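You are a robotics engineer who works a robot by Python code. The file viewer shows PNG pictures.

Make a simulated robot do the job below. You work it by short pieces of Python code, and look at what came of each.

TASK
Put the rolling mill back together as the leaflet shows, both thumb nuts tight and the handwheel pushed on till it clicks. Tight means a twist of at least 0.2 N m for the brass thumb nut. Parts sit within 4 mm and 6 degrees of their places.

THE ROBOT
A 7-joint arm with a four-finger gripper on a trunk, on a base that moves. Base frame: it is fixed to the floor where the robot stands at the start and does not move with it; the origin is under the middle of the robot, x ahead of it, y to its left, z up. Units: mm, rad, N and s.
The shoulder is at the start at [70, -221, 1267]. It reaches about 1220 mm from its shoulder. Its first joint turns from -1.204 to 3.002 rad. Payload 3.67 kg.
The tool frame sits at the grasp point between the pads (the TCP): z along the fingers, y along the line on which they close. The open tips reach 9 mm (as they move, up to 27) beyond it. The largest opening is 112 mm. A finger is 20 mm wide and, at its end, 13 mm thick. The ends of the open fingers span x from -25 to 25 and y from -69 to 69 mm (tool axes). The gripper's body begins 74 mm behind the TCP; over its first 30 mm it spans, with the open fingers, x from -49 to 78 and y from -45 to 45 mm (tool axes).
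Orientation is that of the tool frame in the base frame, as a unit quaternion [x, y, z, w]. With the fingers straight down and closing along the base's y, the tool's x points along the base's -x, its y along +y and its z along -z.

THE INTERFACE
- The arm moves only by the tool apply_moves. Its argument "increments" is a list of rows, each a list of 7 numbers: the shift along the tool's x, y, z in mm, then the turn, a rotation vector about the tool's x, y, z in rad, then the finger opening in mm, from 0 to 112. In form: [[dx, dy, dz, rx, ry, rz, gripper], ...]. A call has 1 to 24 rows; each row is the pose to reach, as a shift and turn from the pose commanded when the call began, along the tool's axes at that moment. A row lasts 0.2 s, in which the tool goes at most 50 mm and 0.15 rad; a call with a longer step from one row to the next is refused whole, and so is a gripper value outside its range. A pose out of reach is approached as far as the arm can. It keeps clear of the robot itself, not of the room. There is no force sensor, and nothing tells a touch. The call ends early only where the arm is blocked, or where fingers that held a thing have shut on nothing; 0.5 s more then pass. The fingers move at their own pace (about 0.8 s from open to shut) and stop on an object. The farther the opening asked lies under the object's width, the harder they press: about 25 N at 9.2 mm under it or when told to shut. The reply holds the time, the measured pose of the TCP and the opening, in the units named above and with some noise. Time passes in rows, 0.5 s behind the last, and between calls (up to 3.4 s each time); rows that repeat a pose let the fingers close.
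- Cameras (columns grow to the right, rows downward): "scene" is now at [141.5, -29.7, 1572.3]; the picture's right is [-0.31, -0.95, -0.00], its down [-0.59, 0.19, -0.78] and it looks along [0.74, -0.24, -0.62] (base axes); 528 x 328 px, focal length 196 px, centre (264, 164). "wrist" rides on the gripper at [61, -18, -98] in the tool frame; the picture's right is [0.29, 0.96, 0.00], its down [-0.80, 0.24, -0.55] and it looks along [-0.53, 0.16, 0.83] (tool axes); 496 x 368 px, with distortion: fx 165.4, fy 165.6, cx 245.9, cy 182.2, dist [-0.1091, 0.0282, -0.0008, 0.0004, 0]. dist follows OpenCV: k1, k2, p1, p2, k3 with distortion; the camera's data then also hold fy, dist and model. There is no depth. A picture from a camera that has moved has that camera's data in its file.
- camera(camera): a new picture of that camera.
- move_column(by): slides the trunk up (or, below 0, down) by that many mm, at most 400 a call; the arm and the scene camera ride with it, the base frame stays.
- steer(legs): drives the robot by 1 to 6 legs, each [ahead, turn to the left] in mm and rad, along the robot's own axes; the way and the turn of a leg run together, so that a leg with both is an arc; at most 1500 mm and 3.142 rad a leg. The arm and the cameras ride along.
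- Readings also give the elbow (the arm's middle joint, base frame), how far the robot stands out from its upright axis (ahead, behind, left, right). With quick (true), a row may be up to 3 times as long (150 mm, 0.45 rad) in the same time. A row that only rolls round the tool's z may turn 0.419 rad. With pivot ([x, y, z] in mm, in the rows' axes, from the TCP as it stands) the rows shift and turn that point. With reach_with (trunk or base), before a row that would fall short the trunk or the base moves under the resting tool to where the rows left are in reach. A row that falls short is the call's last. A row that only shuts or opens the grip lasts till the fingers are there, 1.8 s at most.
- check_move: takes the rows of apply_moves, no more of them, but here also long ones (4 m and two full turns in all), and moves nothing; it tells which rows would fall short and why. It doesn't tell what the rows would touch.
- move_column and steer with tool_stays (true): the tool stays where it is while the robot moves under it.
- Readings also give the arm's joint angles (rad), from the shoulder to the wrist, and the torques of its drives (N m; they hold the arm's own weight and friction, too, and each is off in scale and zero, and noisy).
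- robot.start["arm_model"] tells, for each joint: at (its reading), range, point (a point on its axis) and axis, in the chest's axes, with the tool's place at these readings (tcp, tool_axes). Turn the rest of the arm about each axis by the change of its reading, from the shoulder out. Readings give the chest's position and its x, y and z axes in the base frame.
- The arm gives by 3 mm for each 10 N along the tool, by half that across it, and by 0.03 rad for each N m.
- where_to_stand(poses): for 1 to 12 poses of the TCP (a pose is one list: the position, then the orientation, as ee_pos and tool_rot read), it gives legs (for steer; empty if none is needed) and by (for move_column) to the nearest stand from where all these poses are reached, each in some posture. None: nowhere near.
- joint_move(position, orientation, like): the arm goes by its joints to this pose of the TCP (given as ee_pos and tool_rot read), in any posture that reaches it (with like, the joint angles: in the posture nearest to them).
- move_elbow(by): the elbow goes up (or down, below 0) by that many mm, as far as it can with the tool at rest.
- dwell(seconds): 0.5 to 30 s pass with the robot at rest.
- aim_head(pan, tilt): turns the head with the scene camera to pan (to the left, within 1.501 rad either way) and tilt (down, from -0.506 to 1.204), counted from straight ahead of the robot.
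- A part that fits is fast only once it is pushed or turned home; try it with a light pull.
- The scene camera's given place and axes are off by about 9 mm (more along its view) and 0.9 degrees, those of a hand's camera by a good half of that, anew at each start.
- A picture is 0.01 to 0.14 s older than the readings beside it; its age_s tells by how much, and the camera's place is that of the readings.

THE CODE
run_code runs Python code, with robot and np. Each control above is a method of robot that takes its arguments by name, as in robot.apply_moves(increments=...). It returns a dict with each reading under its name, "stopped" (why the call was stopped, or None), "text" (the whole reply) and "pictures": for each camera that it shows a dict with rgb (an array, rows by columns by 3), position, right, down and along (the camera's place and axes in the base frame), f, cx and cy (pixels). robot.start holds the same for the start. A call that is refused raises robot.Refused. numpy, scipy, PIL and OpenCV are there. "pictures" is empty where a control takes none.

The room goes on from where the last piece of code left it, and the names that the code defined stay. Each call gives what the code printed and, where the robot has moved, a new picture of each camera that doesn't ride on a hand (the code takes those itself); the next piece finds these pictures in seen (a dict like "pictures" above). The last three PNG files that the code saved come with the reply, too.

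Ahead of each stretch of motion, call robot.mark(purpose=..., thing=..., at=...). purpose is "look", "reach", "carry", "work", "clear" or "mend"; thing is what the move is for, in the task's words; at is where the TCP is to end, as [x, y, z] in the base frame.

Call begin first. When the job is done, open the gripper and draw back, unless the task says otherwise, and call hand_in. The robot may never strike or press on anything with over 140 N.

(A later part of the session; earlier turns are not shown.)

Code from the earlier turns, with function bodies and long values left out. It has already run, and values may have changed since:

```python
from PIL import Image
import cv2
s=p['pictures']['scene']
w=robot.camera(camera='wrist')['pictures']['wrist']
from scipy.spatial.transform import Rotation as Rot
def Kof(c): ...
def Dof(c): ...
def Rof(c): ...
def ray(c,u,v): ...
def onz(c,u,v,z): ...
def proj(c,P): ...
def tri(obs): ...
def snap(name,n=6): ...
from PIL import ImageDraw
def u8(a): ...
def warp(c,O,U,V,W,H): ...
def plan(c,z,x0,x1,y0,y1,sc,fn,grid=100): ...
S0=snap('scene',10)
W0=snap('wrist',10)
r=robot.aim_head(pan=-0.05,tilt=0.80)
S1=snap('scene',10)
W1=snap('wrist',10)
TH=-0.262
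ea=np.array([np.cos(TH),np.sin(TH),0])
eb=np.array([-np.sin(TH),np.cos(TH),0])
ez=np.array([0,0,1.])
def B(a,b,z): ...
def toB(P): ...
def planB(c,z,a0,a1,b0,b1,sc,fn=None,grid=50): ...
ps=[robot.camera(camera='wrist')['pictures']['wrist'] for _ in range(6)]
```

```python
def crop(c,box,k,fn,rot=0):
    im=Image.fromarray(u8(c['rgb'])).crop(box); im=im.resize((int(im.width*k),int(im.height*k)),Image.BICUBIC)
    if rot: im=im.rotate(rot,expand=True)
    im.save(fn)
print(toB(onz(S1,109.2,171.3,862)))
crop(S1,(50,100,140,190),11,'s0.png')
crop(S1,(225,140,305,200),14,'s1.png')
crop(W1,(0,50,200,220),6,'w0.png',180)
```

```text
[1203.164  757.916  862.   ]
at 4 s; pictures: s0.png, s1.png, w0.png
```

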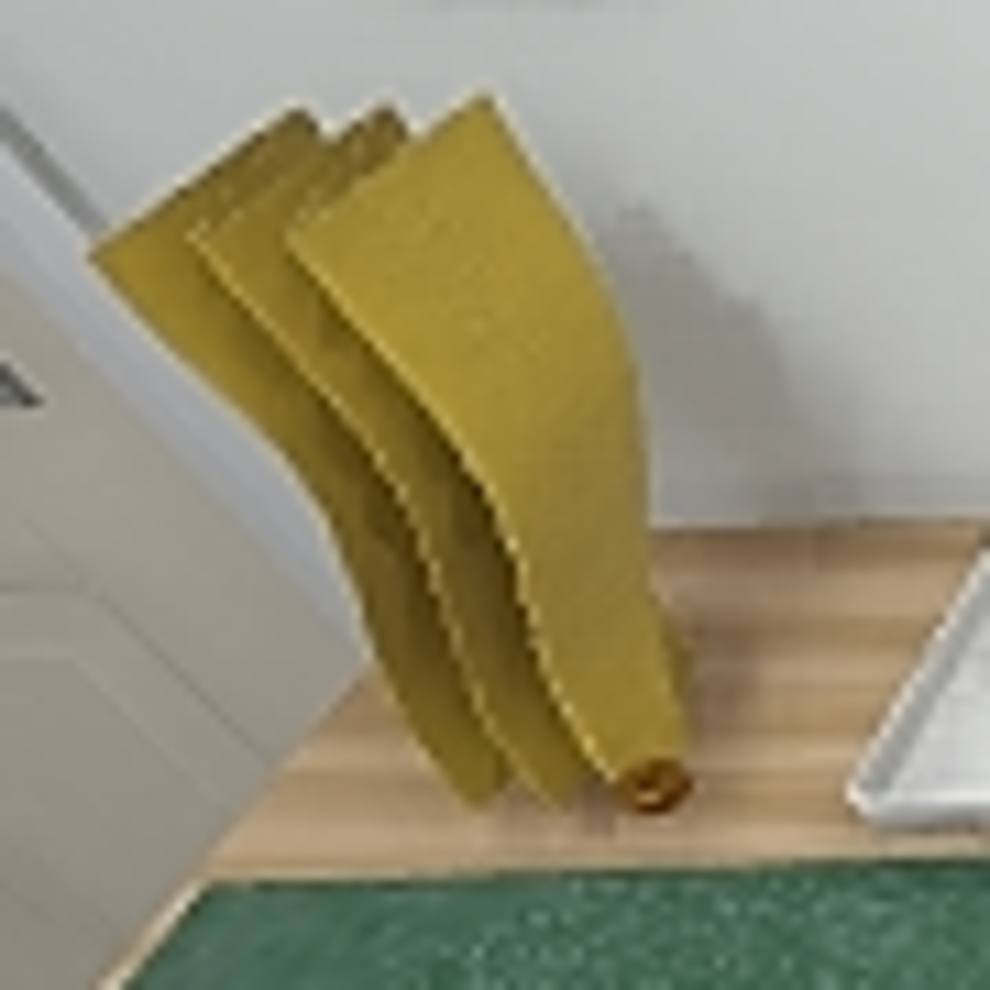

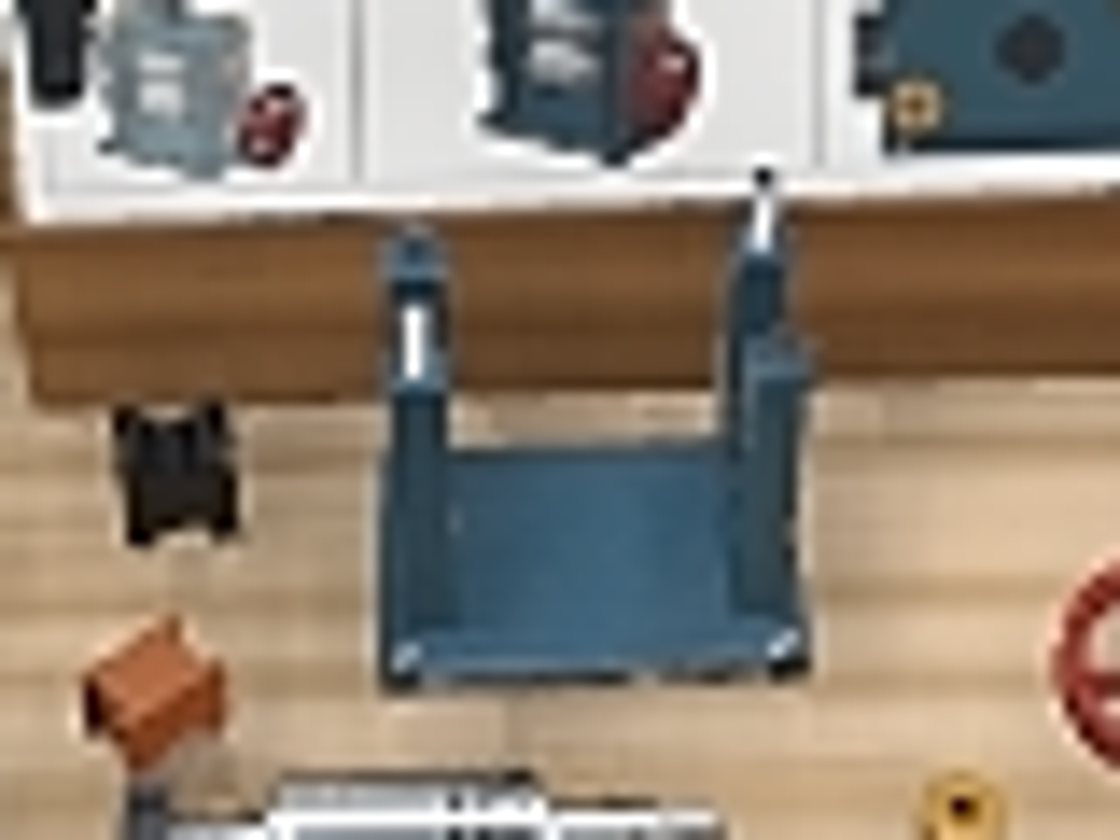

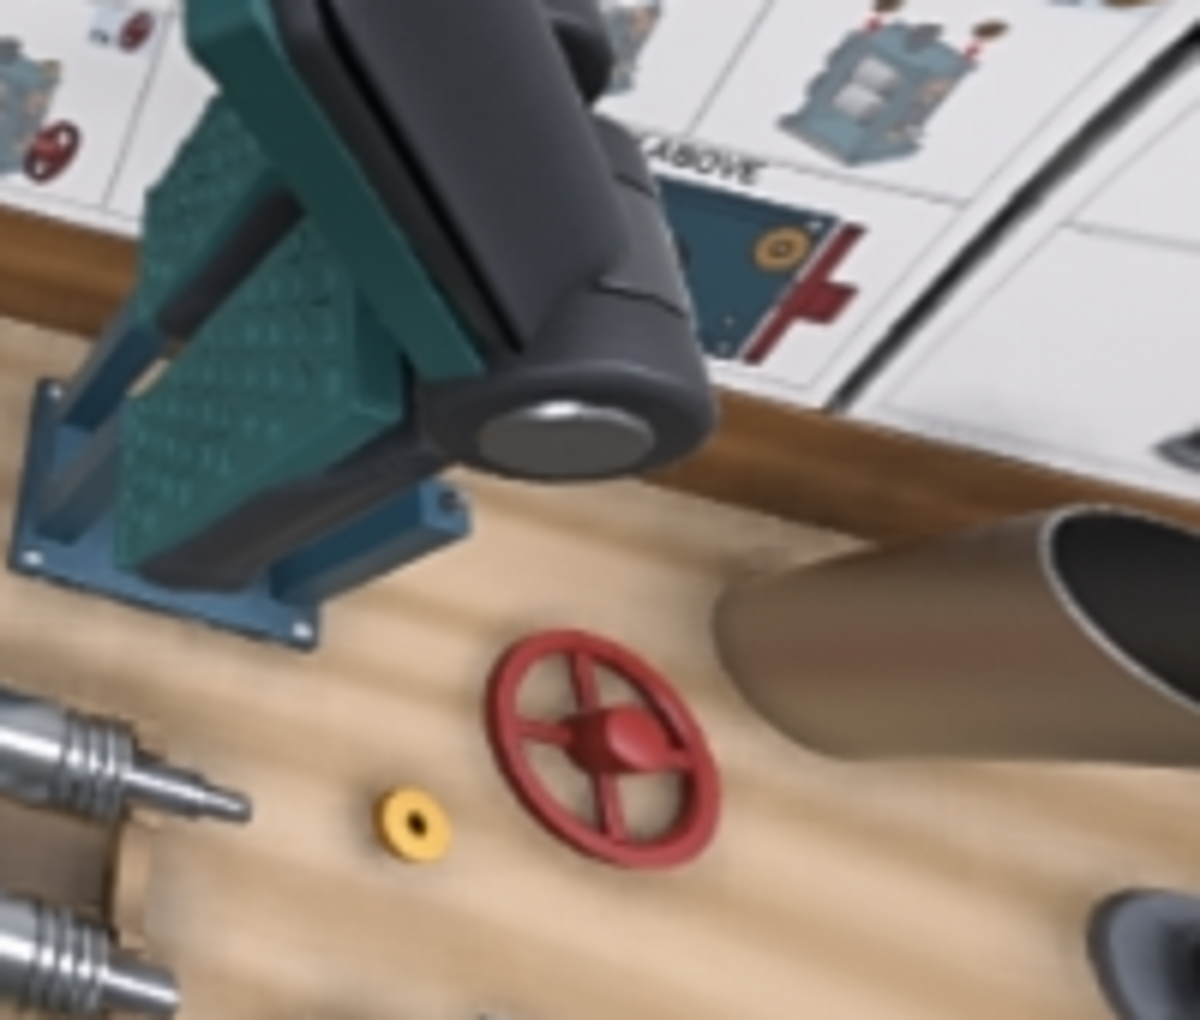

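```python
from scipy.spatial.transform import Slerp
RB=np.array([ea,eb,ez]).T   # bench->base
R0=np.diag([-1.,1,-1])
def ori(yaw=0,pitch=0,roll=0):
    # degrees, bench axes; pitch>0 points the fingers ahead, roll>0 points them to the left
    return Rot.from_euler('x',roll,degrees=True).as_matrix()@Rot.from_euler('y',-pitch,degrees=True).as_matrix()@Rot.from_euler('z',yaw,degrees=True).as_matrix()@R0
def meas(r): return toB(r['ee_pos']),RB.T@Rot.from_quat(r['tool_rot']).as_matrix()
print({k:v for k,v in r.items() if k not in('pictures','text')})
class St: pass
st=St(); st.p=toB([997.15,-79.4,1202.4]); st.R=meas(r)[1]; st.g=112; st.r=r
LOG=[]
def rows_of(poses):
    return [[*map(float,st.R.T@(p-st.p)),*map(float,Rot.from_matrix(st.R.T@R).as_rotvec()),float(g)] for p,R,g in poses]
def send(poses,verbose=True,**kw):
    for i in range(0,len(poses),24):
        ch=poses[i:i+24]
        r=robot.apply_moves(increments=rows_of(ch),**kw)
        st.p,st.R,st.g=np.array(ch[-1][0],float),ch[-1][1].copy(),ch[-1][2]; st.r=r
        mp,mR=meas(r); LOG.append((st.p.copy(),st.R.copy(),mp,mR,r['joint angles'],r['joint torques'],r['opening']))
        if verbose or r['stopped']:
            print('t',r['clock'],'cmd',st.p,'err',mp-st.p,'rot',np.degrees(Rot.from_matrix(mR@st.R.T).as_rotvec()),'open',r['opening'],'\n  q',r['joint angles'],'tau',r['joint torques'])
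        if r['stopped']:
            print('STOPPED',r['text']); return r
    return r
def path(wps,v=200,w=0.6,blend=25,acc=0.4):
    # wps: (p,R,g) each may be None; rounded corners, smooth start and stop
    P=[st.p];Rs=[st.R];G=[st.g];V=[]
    for wp in wps:
        p,R,g=wp[:3]
        P.append(P[-1] if p is None else np.array(p,float));Rs.append(Rs[-1] if R is None else R);G.append(G[-1] if g is None else g);V.append(wp[3] if len(wp)>3 else v)
    T=[0]
    for i in range(1,len(P)):
        T.append(T[-1]+max(np.linalg.norm(P[i]-P[i-1])/V[i-1],Rot.from_matrix(Rs[i]@Rs[i-1].T).magnitude()/w,0.05))
    n=max(1,int(np.ceil((T[-1]+acc)/0.2-1e-6))); k=(T[-1]+acc)/n
    sl=Slerp(T,Rot.from_matrix(Rs));P=np.array(P);out=[]
    for j in range(1,n+1):
        ts=np.clip(j*k-np.linspace(0,acc,21),0,T[-1])
        p=np.array([np.interp(ts,T,P[:,d]).mean() for d in range(3)])
        out.append((p,sl(ts).mean().as_matrix(),G[min(len(G)-1,int(np.searchsorted(T,max(1e-6,j*k-acc/2))))]))
    out[-1]=(P[-1],Rs[-1],G[-1])
    return out
def go(*wps,**kw): return send(path(wps,**kw))
def mark(purpose,thing,p): robot.mark(purpose=purpose,thing=thing,at=[float(x) for x in B(*p)])
PICS={}
def wpic(name,n=8):
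    c=snap('wrist',n); c['cmd']=(st.p.copy(),st.R.copy()); c['meas']=meas(st.r); c['open']=st.r['opening']; c['q']=st.r['joint angles']; PICS[name]=c; return c
def show(c,fn='w0.png',k=3): Image.fromarray(u8(c['rgb'])).rotate(180).resize((496*k,368*k),Image.BICUBIC).save(fn)
W1['cmd']=(st.p.copy(),st.R.copy());W1['meas']=meas(r);W1['open']=111.6;PICS['W1']=W1
pp=path([((1020,25,1100),ori(0,20),112)])
print(robot.check_move(increments=rows_of(pp))['text'])
mark('look','leaflet and rolling mill frame',(1020,25,1100))
r=send(pp);print(r['text'])
c=wpic('W2');show(c)
```

```text
{'stopped': None, 'clock': 4.3, 'ee_pos': [997.9, -78.7, 1202.8], 'tool_rot': [0.129, 0.992, 0.0, -0.001], 'opening': 111.6, 'joint angles': [2.681, -0.087, 0.674, 1.899, -0.293, -0.846, 0.846], 'joint torques': [31.43, 12.39, 5.25, -11.5, 0.42, 0.44, -0.07], 'elbow': [672.0, -281.5, 1713.2], 'trunk travel left (down, up)': [-715.0, 125.0], 'robot x, y, heading': [394.5, -54.1, -0.259], 'stands out': [656.0, 280.0, 300.0, 300.0], 'chest position': [398.7, -52.9, 1267.9], 'chest axes': [[0.9666, -0.2564, -0.0002], [0.2564, 0.9666, 0.0001], [0.0002, -0.0002, 1.0]], 'head pan, tilt': [-0.052, 0.799]}
every row is in reach
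t 6.2 cmd [1020.   25. 1100.] err [-0.152 -1.235  1.   ] rot [ 0.092 -0.205  0.085] open 111.6 
  q [2.73, -0.202, 0.321, 2.213, -0.494, -0.168, 0.86] tau [30.25, 10.31, 0.02, -9.29, 0.28, 0.73, -0.08]
clock: 6.2
ee_pos: [991.2, -241.2, 1101.0]
tool_rot: [0.128, 0.976, -0.022, 0.174]
opening: 111.6
joint angles: [2.73, -0.202, 0.321, 2.213, -0.494, -0.168, 0.86]
joint torques: [30.25, 10.31, 0.02, -9.29, 0.28, 0.73, -0.08]
elbow: [663.7, -232.6, 1717.8]
joints allow a turn about the tool's z of: [0.873, -4.538]
trunk travel left (down, up): [-715.0, 125.0]
robot x, y, heading: [394.5, -54.1, -0.259]
stands out: [649.0, 280.0, 300.0, 301.0]
chest position: [398.6, -52.7, 1267.9]
chest axes: [[0.9666, -0.2564, -0.0001], [0.2564, 0.9666, 0.0], [0.0001, 0.0, 1.0]]
head pan, tilt: [-0.052, 0.799]
at 6 s; pictures: scene, w0.png
```

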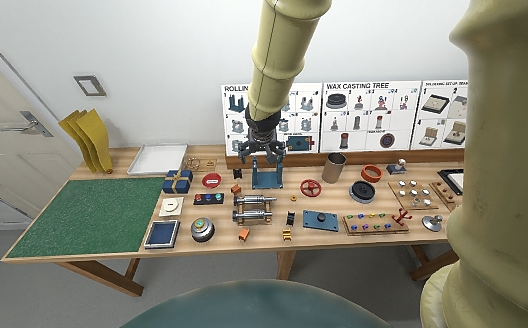

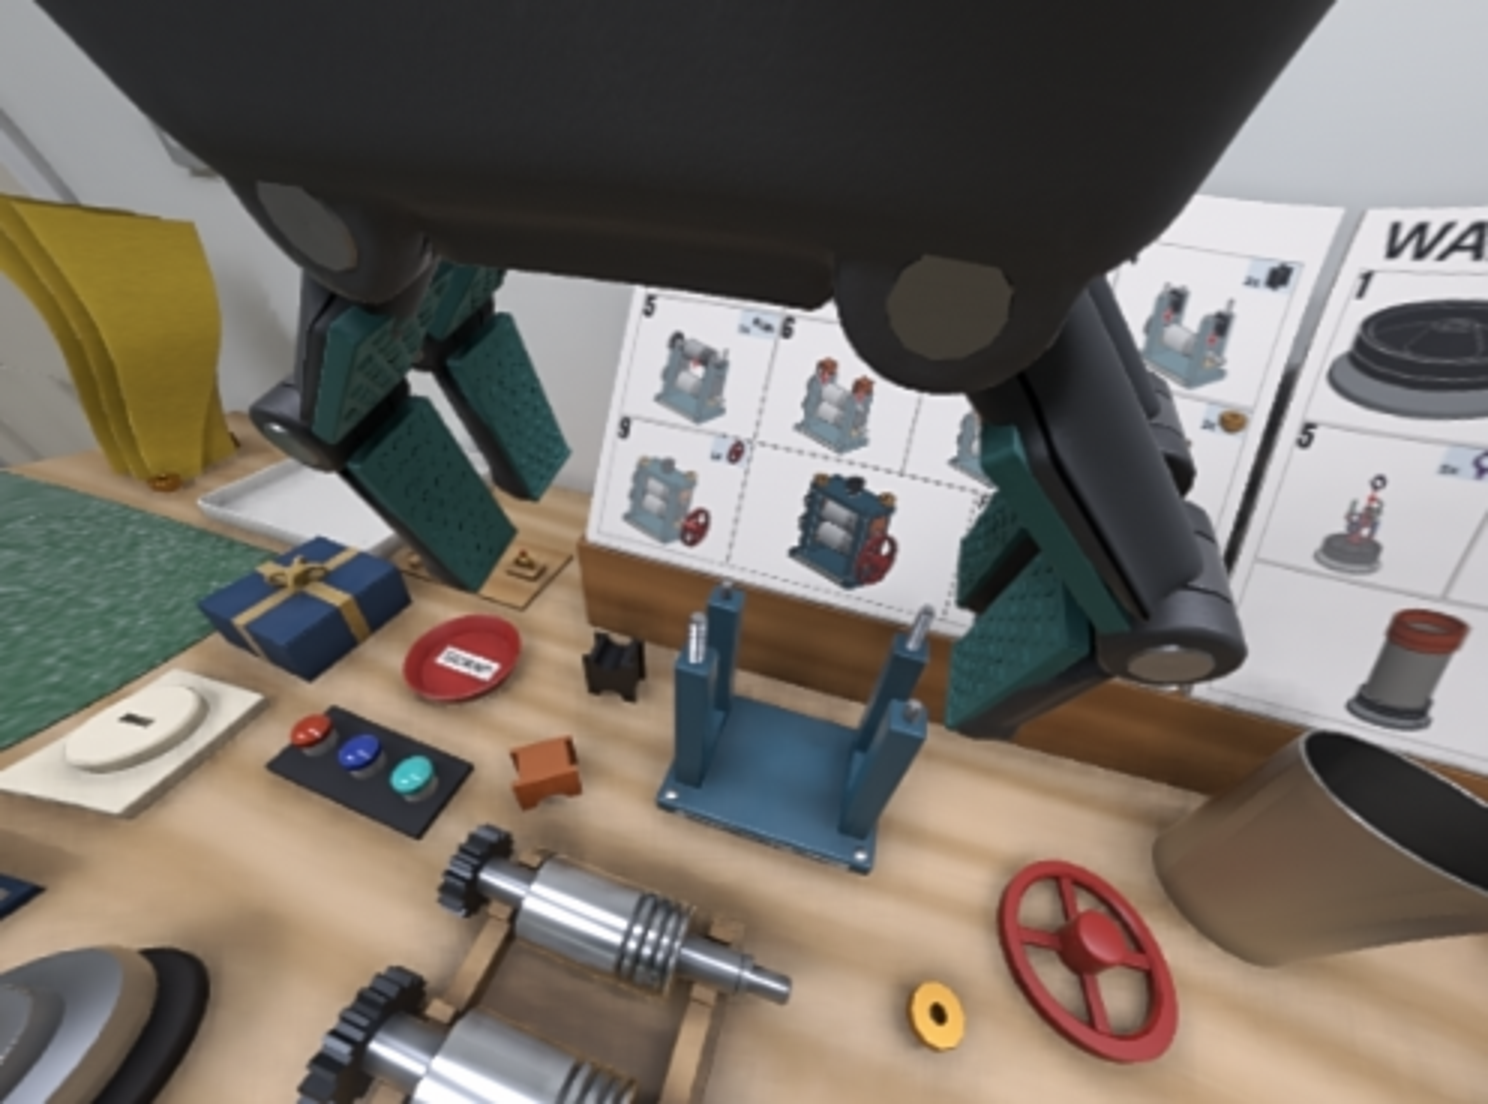

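```python
W2=c
def wcrop(c,box,k,fn):  # box in the 3x upright picture
    im=Image.fromarray(u8(c['rgb'])).rotate(180).crop([int(x/3) for x in box]); im.resize((im.width*k,im.height*k),Image.BICUBIC).save(fn)
def U(x,y,k=3): return 495-((x+0.5)/k-0.5),367-((y+0.5)/k-0.5)
wcrop(W2,(60,360,330,540),14,'w0.png')
P,e=tri([(W2,*U(165,482)),(S1,109.0,170.9)]);print(toB(P),e)
print(toB(onz(W2,*U(236,445),857)))
# leaflet plane
for a,b in [((623,427),(851,435)),((695,527),(913,518)),((736,450),(955,459)),((1232,419),(1458,436))]:
    P,e=tri([(W2,*U(*a)),(W1,*U(*b))]);print(toB(P),e)
wcrop(W2,(570,270,1020,630),9,'w1.png')
wcrop(W1,(1080,200,1488,560),9,'w2.png')
```

```text
[1199.494  754.295  866.803] [1.3, 1.3]
[1305.374  809.053  857.   ]
[1234.42   170.869 1025.294] [0.4, 0.4]
[1210.2    103.88   971.562] [0.5, 0.5]
[1235.816   86.155 1024.024] [0.5, 0.5]
[1276.065 -215.44  1101.022] [1.2, 1.2]
at 6 s; pictures: w0.png, w1.png, w2.png
```

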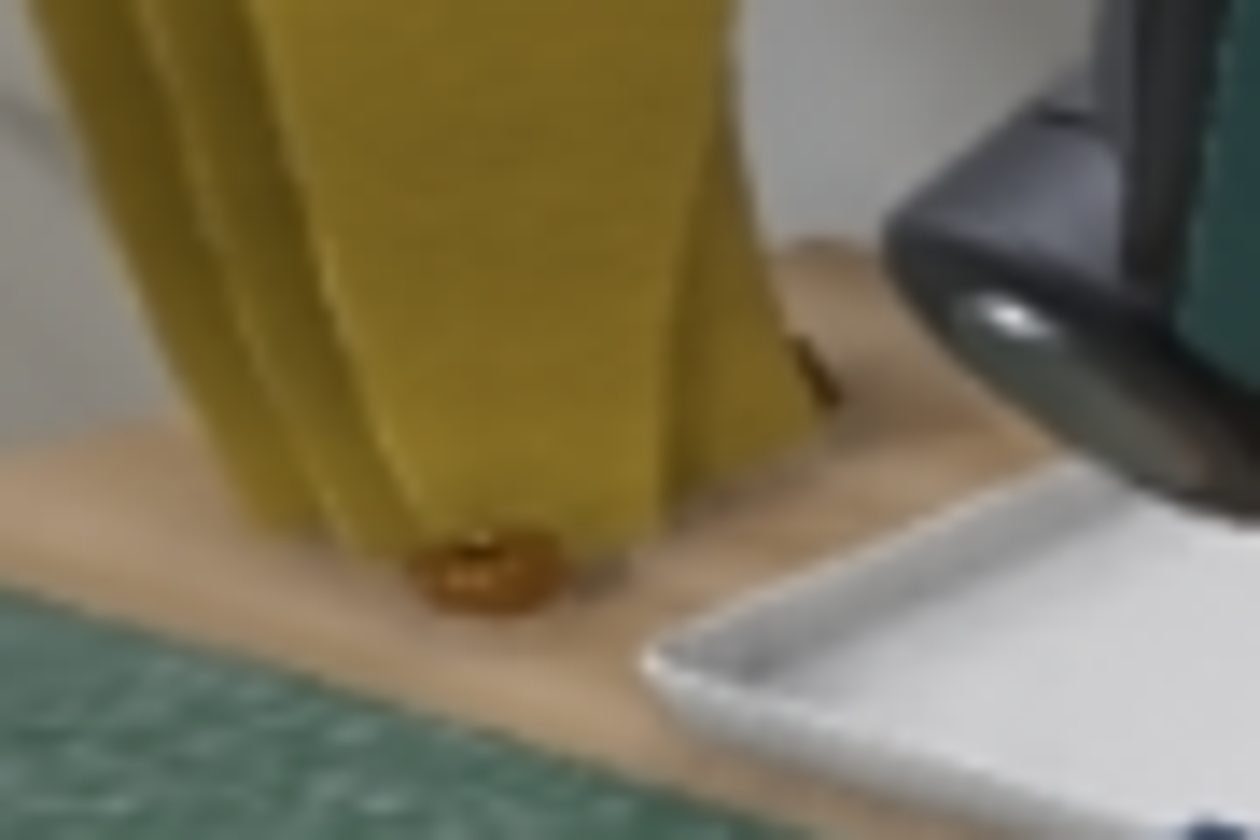

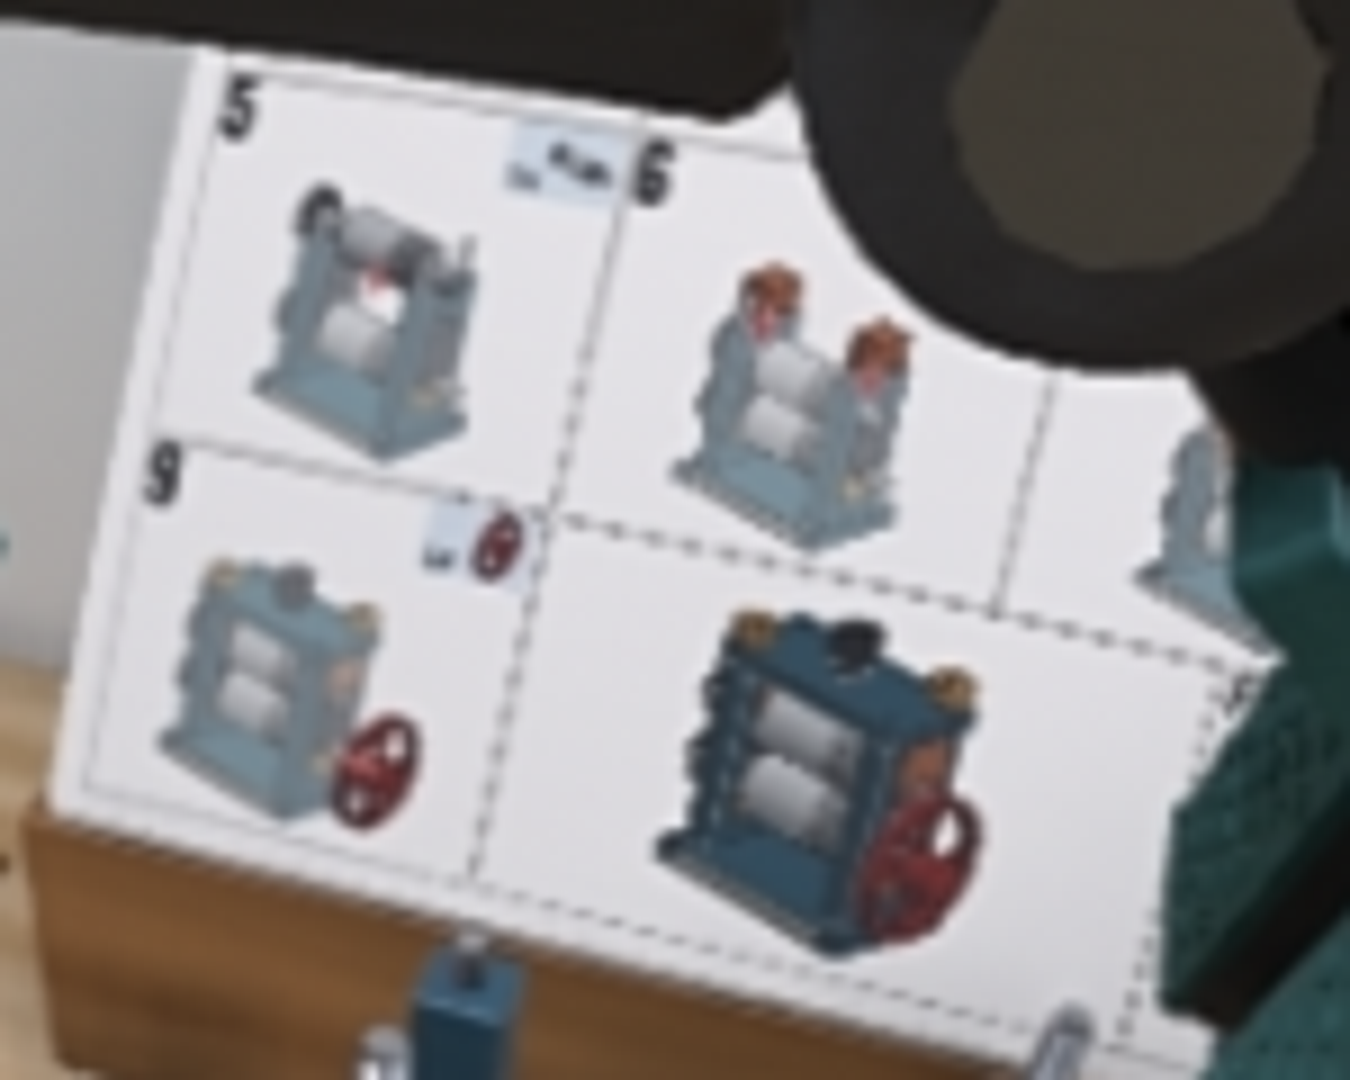

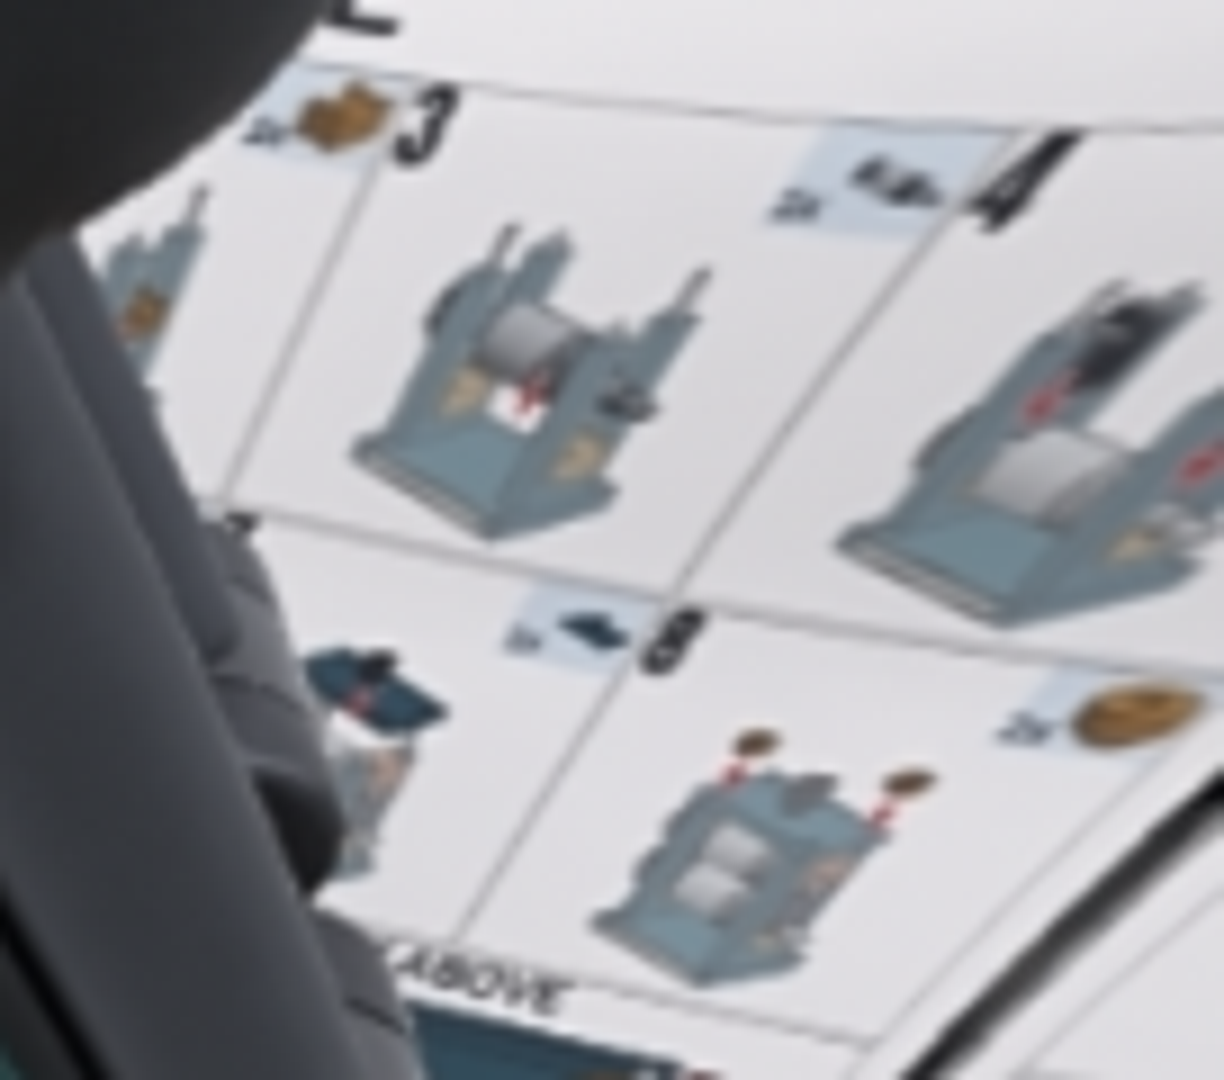

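```python
for n,c in PICS.items():
    for k in('cmd','meas'):
        p,R=c[k]; print(n,k,R.T@(toB(c['position'])-p),np.degrees(Rot.from_matrix(R.T@RB.T@Rof(c)).as_rotvec()))
p,R=meas(robot.start);print(R.T@(toB(W0['position'])-p),np.degrees(Rot.from_matrix(R.T@RB.T@Rof(W0)).as_rotvec()))
def gcrop(c,box,k,fn=None,segs=None,pts=None,step=10,gamma=1.0):
    # box in upright (rotated) native px
    x0,y0,x1,y1=box
    a=255*(np.clip(c['rgb'],0,255)/255)**gamma
    im=Image.fromarray(u8(a)).rotate(180).crop(box); im=im.resize((im.width*k,im.height*k),Image.BICUBIC); d=ImageDraw.Draw(im,'RGBA')
    f=lambda x,y:((x-x0+0.5)*k-0.5,(y-y0+0.5)*k-0.5)
    for x in range(-(-x0//step)*step,x1,step): d.line([f(x,y0-1),f(x,y0+1)],fill=(255,0,0,255)); d.text((f(x,0)[0]+2,2),str(x),fill=(255,0,0,255))
    for y in range(-(-y0//step)*step,y1,step): d.line([f(x0-1,y),f(x0+1,y)],fill=(255,0,0,255)); d.text((2,f(0,y)[1]+2),str(y),fill=(255,0,0,255))
    for sg in segs or []:
        d.line([f(495-u,367-v) for u,v in sg],fill=(0,255,0,200),width=1)
    for u,v in (pts if pts is not None else []):
        x,y=f(495-u,367-v); d.ellipse([x-1.5,y-1.5,x+1.5,y+1.5],fill=(255,0,255,255))
    if fn: im.save(fn)
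    return im
gcrop(W2,(210,185,325,300),10,'w0.png')
print(toB(onz(S1,287,234,865)))
for a,b in [((670,796),(903,722)),((860,856),(1039,759)),((937,1014),(1096,856)),((913,708),(1114,692)),((1099,934),(1206,812)),((787,989),(1011,848))]:
    P,e=tri([(W2,*U(*a)),(W1,*U(*b))]);print(toB(P),e)
```

```text
W1 cmd [ 59.999 -18.536 -98.076] [-28.985 -21.577  71.074]
W1 meas [ 60.545 -19.405 -97.675] [-28.985 -21.577  71.074]
W2 cmd [ 60.225 -19.507 -98.541] [-29.01  -21.528  71.041]
W2 meas [ 60.09  -18.025 -97.801] [-28.775 -21.439  71.103]
[ 61.337 -18.373 -97.763] [-28.976 -21.429  71.177]
[850.559 -51.168 865.   ]
[1073.073   65.802  861.608] [1.1, 1.1]
[1074.044  -57.369  859.02 ] [0.5, 0.5]
[1007.127 -105.523  858.64 ] [0.9, 0.9]
[1092.863  -50.091  981.594] [0.5, 0.5]
[1063.13  -193.961  870.801] [0.1, 0.1]
[992.208 -26.354 879.769] [0.9, 0.9]
at 6 s; pictures: w0.png
```

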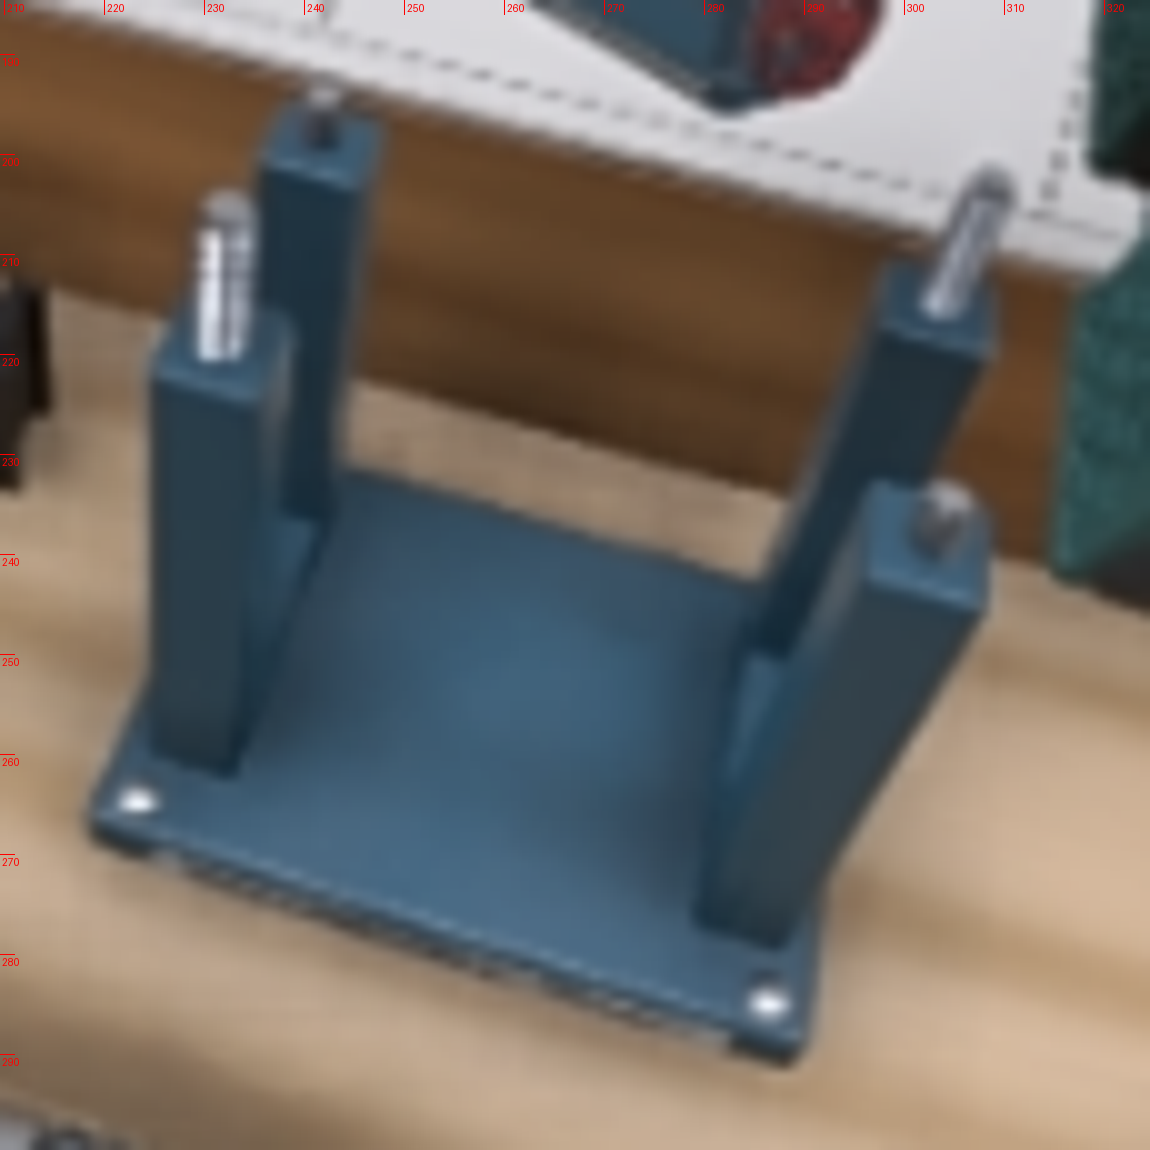

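```python
mark('reach','first brass bearing block',(851,-52,945))
r=go(((880,-35,1030),ori(0,3),64),((851,-52,945),ori(0),64))
c=wpic('W3');show(c);W3=c
gcrop(c,(190,170,300,270),10,'w1.png')
for k in('cmd','meas'):
    p,R=c[k]; print(k,R.T@(toB(c['position'])-p),np.degrees(Rot.from_matrix(R.T@RB.T@Rof(c)).as_rotvec()))
```

```text
t 8.5 cmd [851. -52. 945.] err [ 0.721 -1.106 -1.8  ] rot [-0.129  0.099  0.307] open 63.6 
  q [2.471, -0.178, 0.232, 2.438, -0.541, -0.017, 0.831] tau [31.7, 4.52, 0.95, -1.46, 0.35, 0.43, -0.14]
cmd [ 58.461 -17.08  -97.4  ] [-28.778 -21.361  70.804]
meas [ 59.438 -15.879 -99.062] [-28.91  -21.457  71.11 ]
at 8 s; pictures: scene, w0.png, w1.png
```

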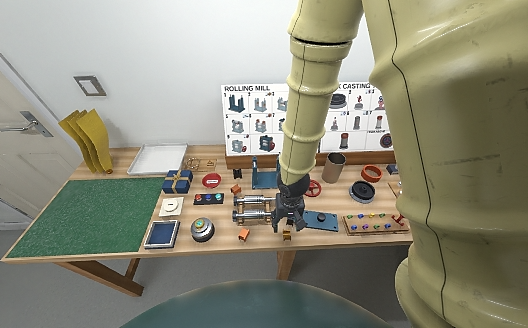

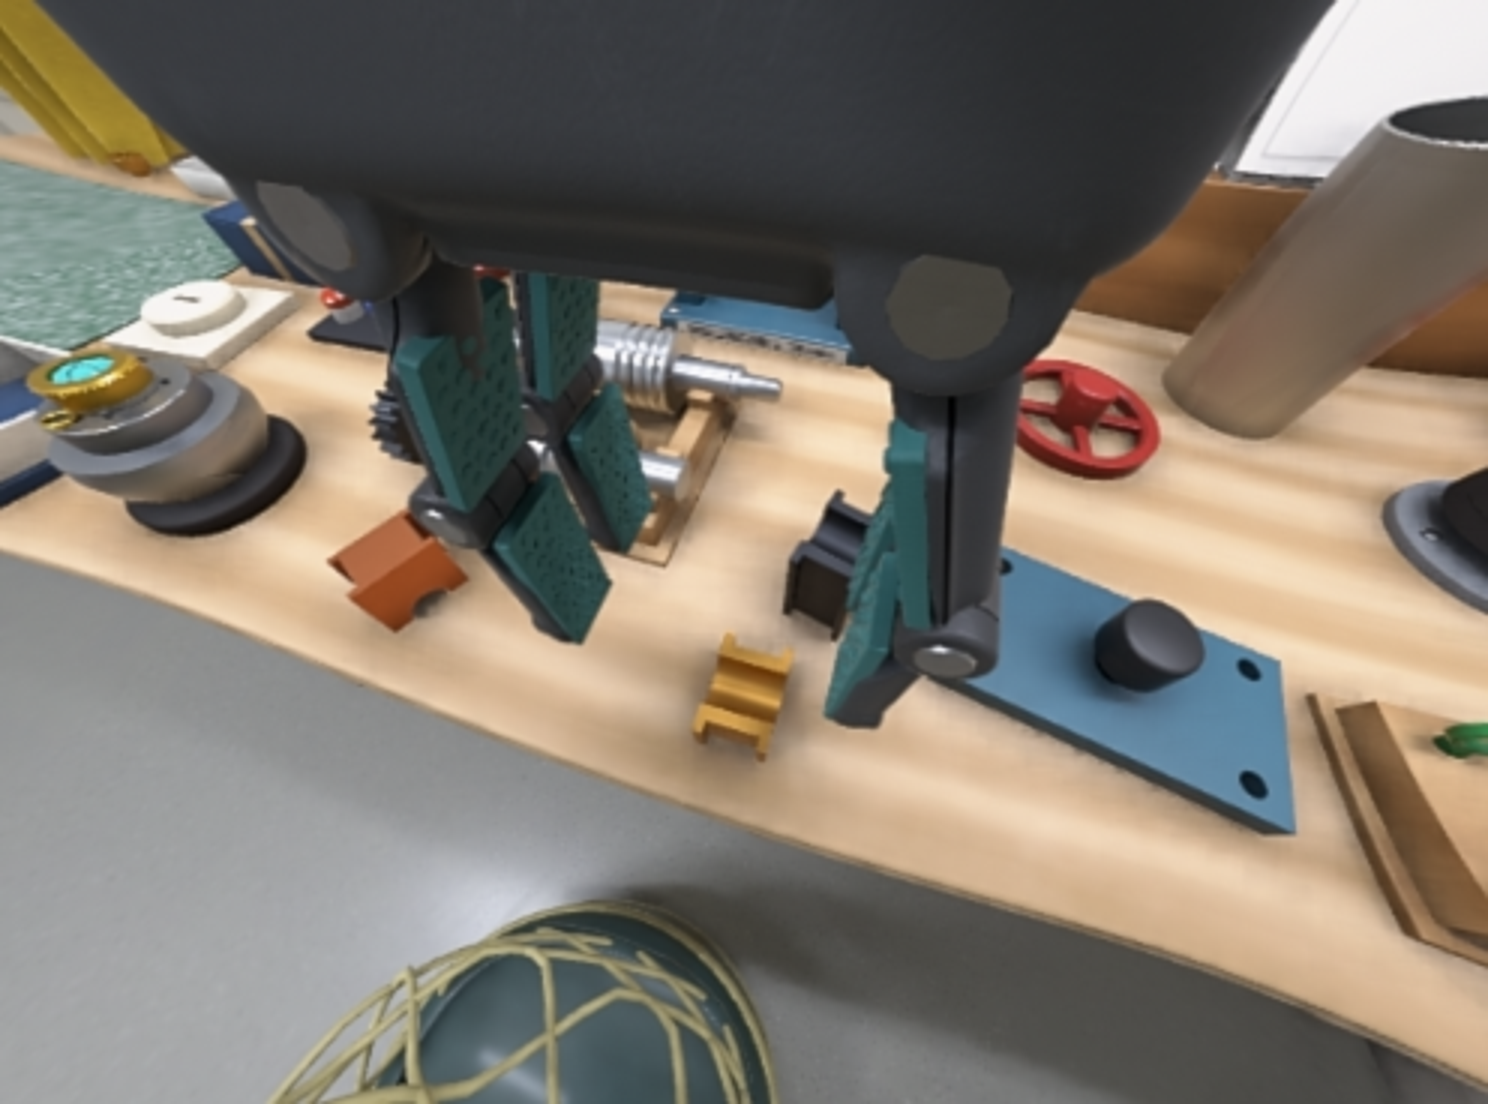

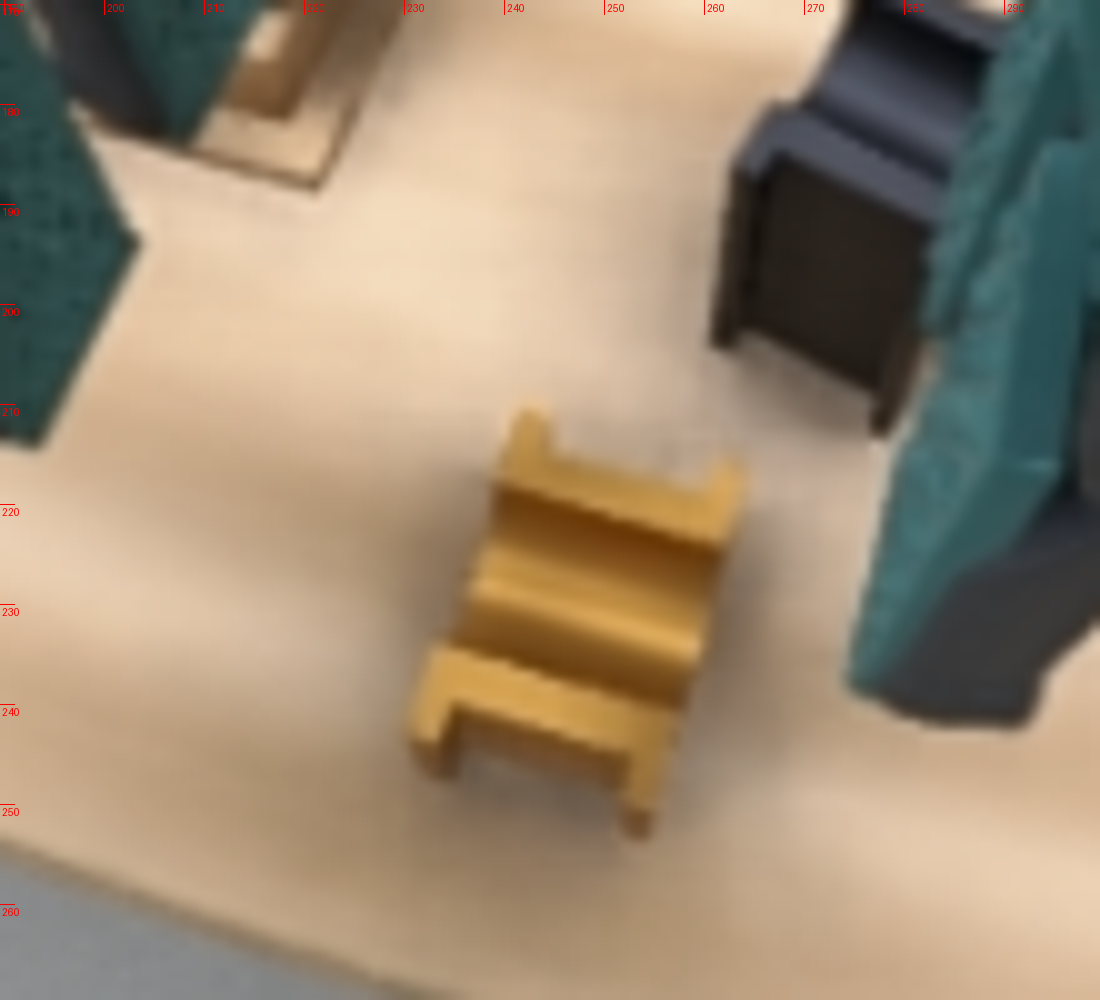

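```python
def tile(ims,fn,nc=2):
    w=max(i.width for i in ims);h=max(i.height for i in ims);nr=-(-len(ims)//nc)
    T=Image.new('RGB',(w*nc+5*(nc-1),h*nr+5*(nr-1)),'white')
    for i,m in enumerate(ims): T.paste(m,((i%nc)*(w+5),(i//nc)*(h+5)))
    T.save(fn)
tile([gcrop(W0,(145,145,200,200),10,gamma=.7),gcrop(W0,(295,195,350,250),10,gamma=.7),gcrop(W3,(175,162,230,217),10,gamma=.7),gcrop(W3,(260,190,315,245),10,gamma=.7)],'w0.png')
tile([gcrop(W3,(325,175,440,285),6),gcrop(W1,(330,268,445,368),6),gcrop(W3,(215,90,300,195),6),gcrop(W1,(250,225,365,335),6)],'w1.png')
```

```text
at 8 s; pictures: w0.png, w1.png
```

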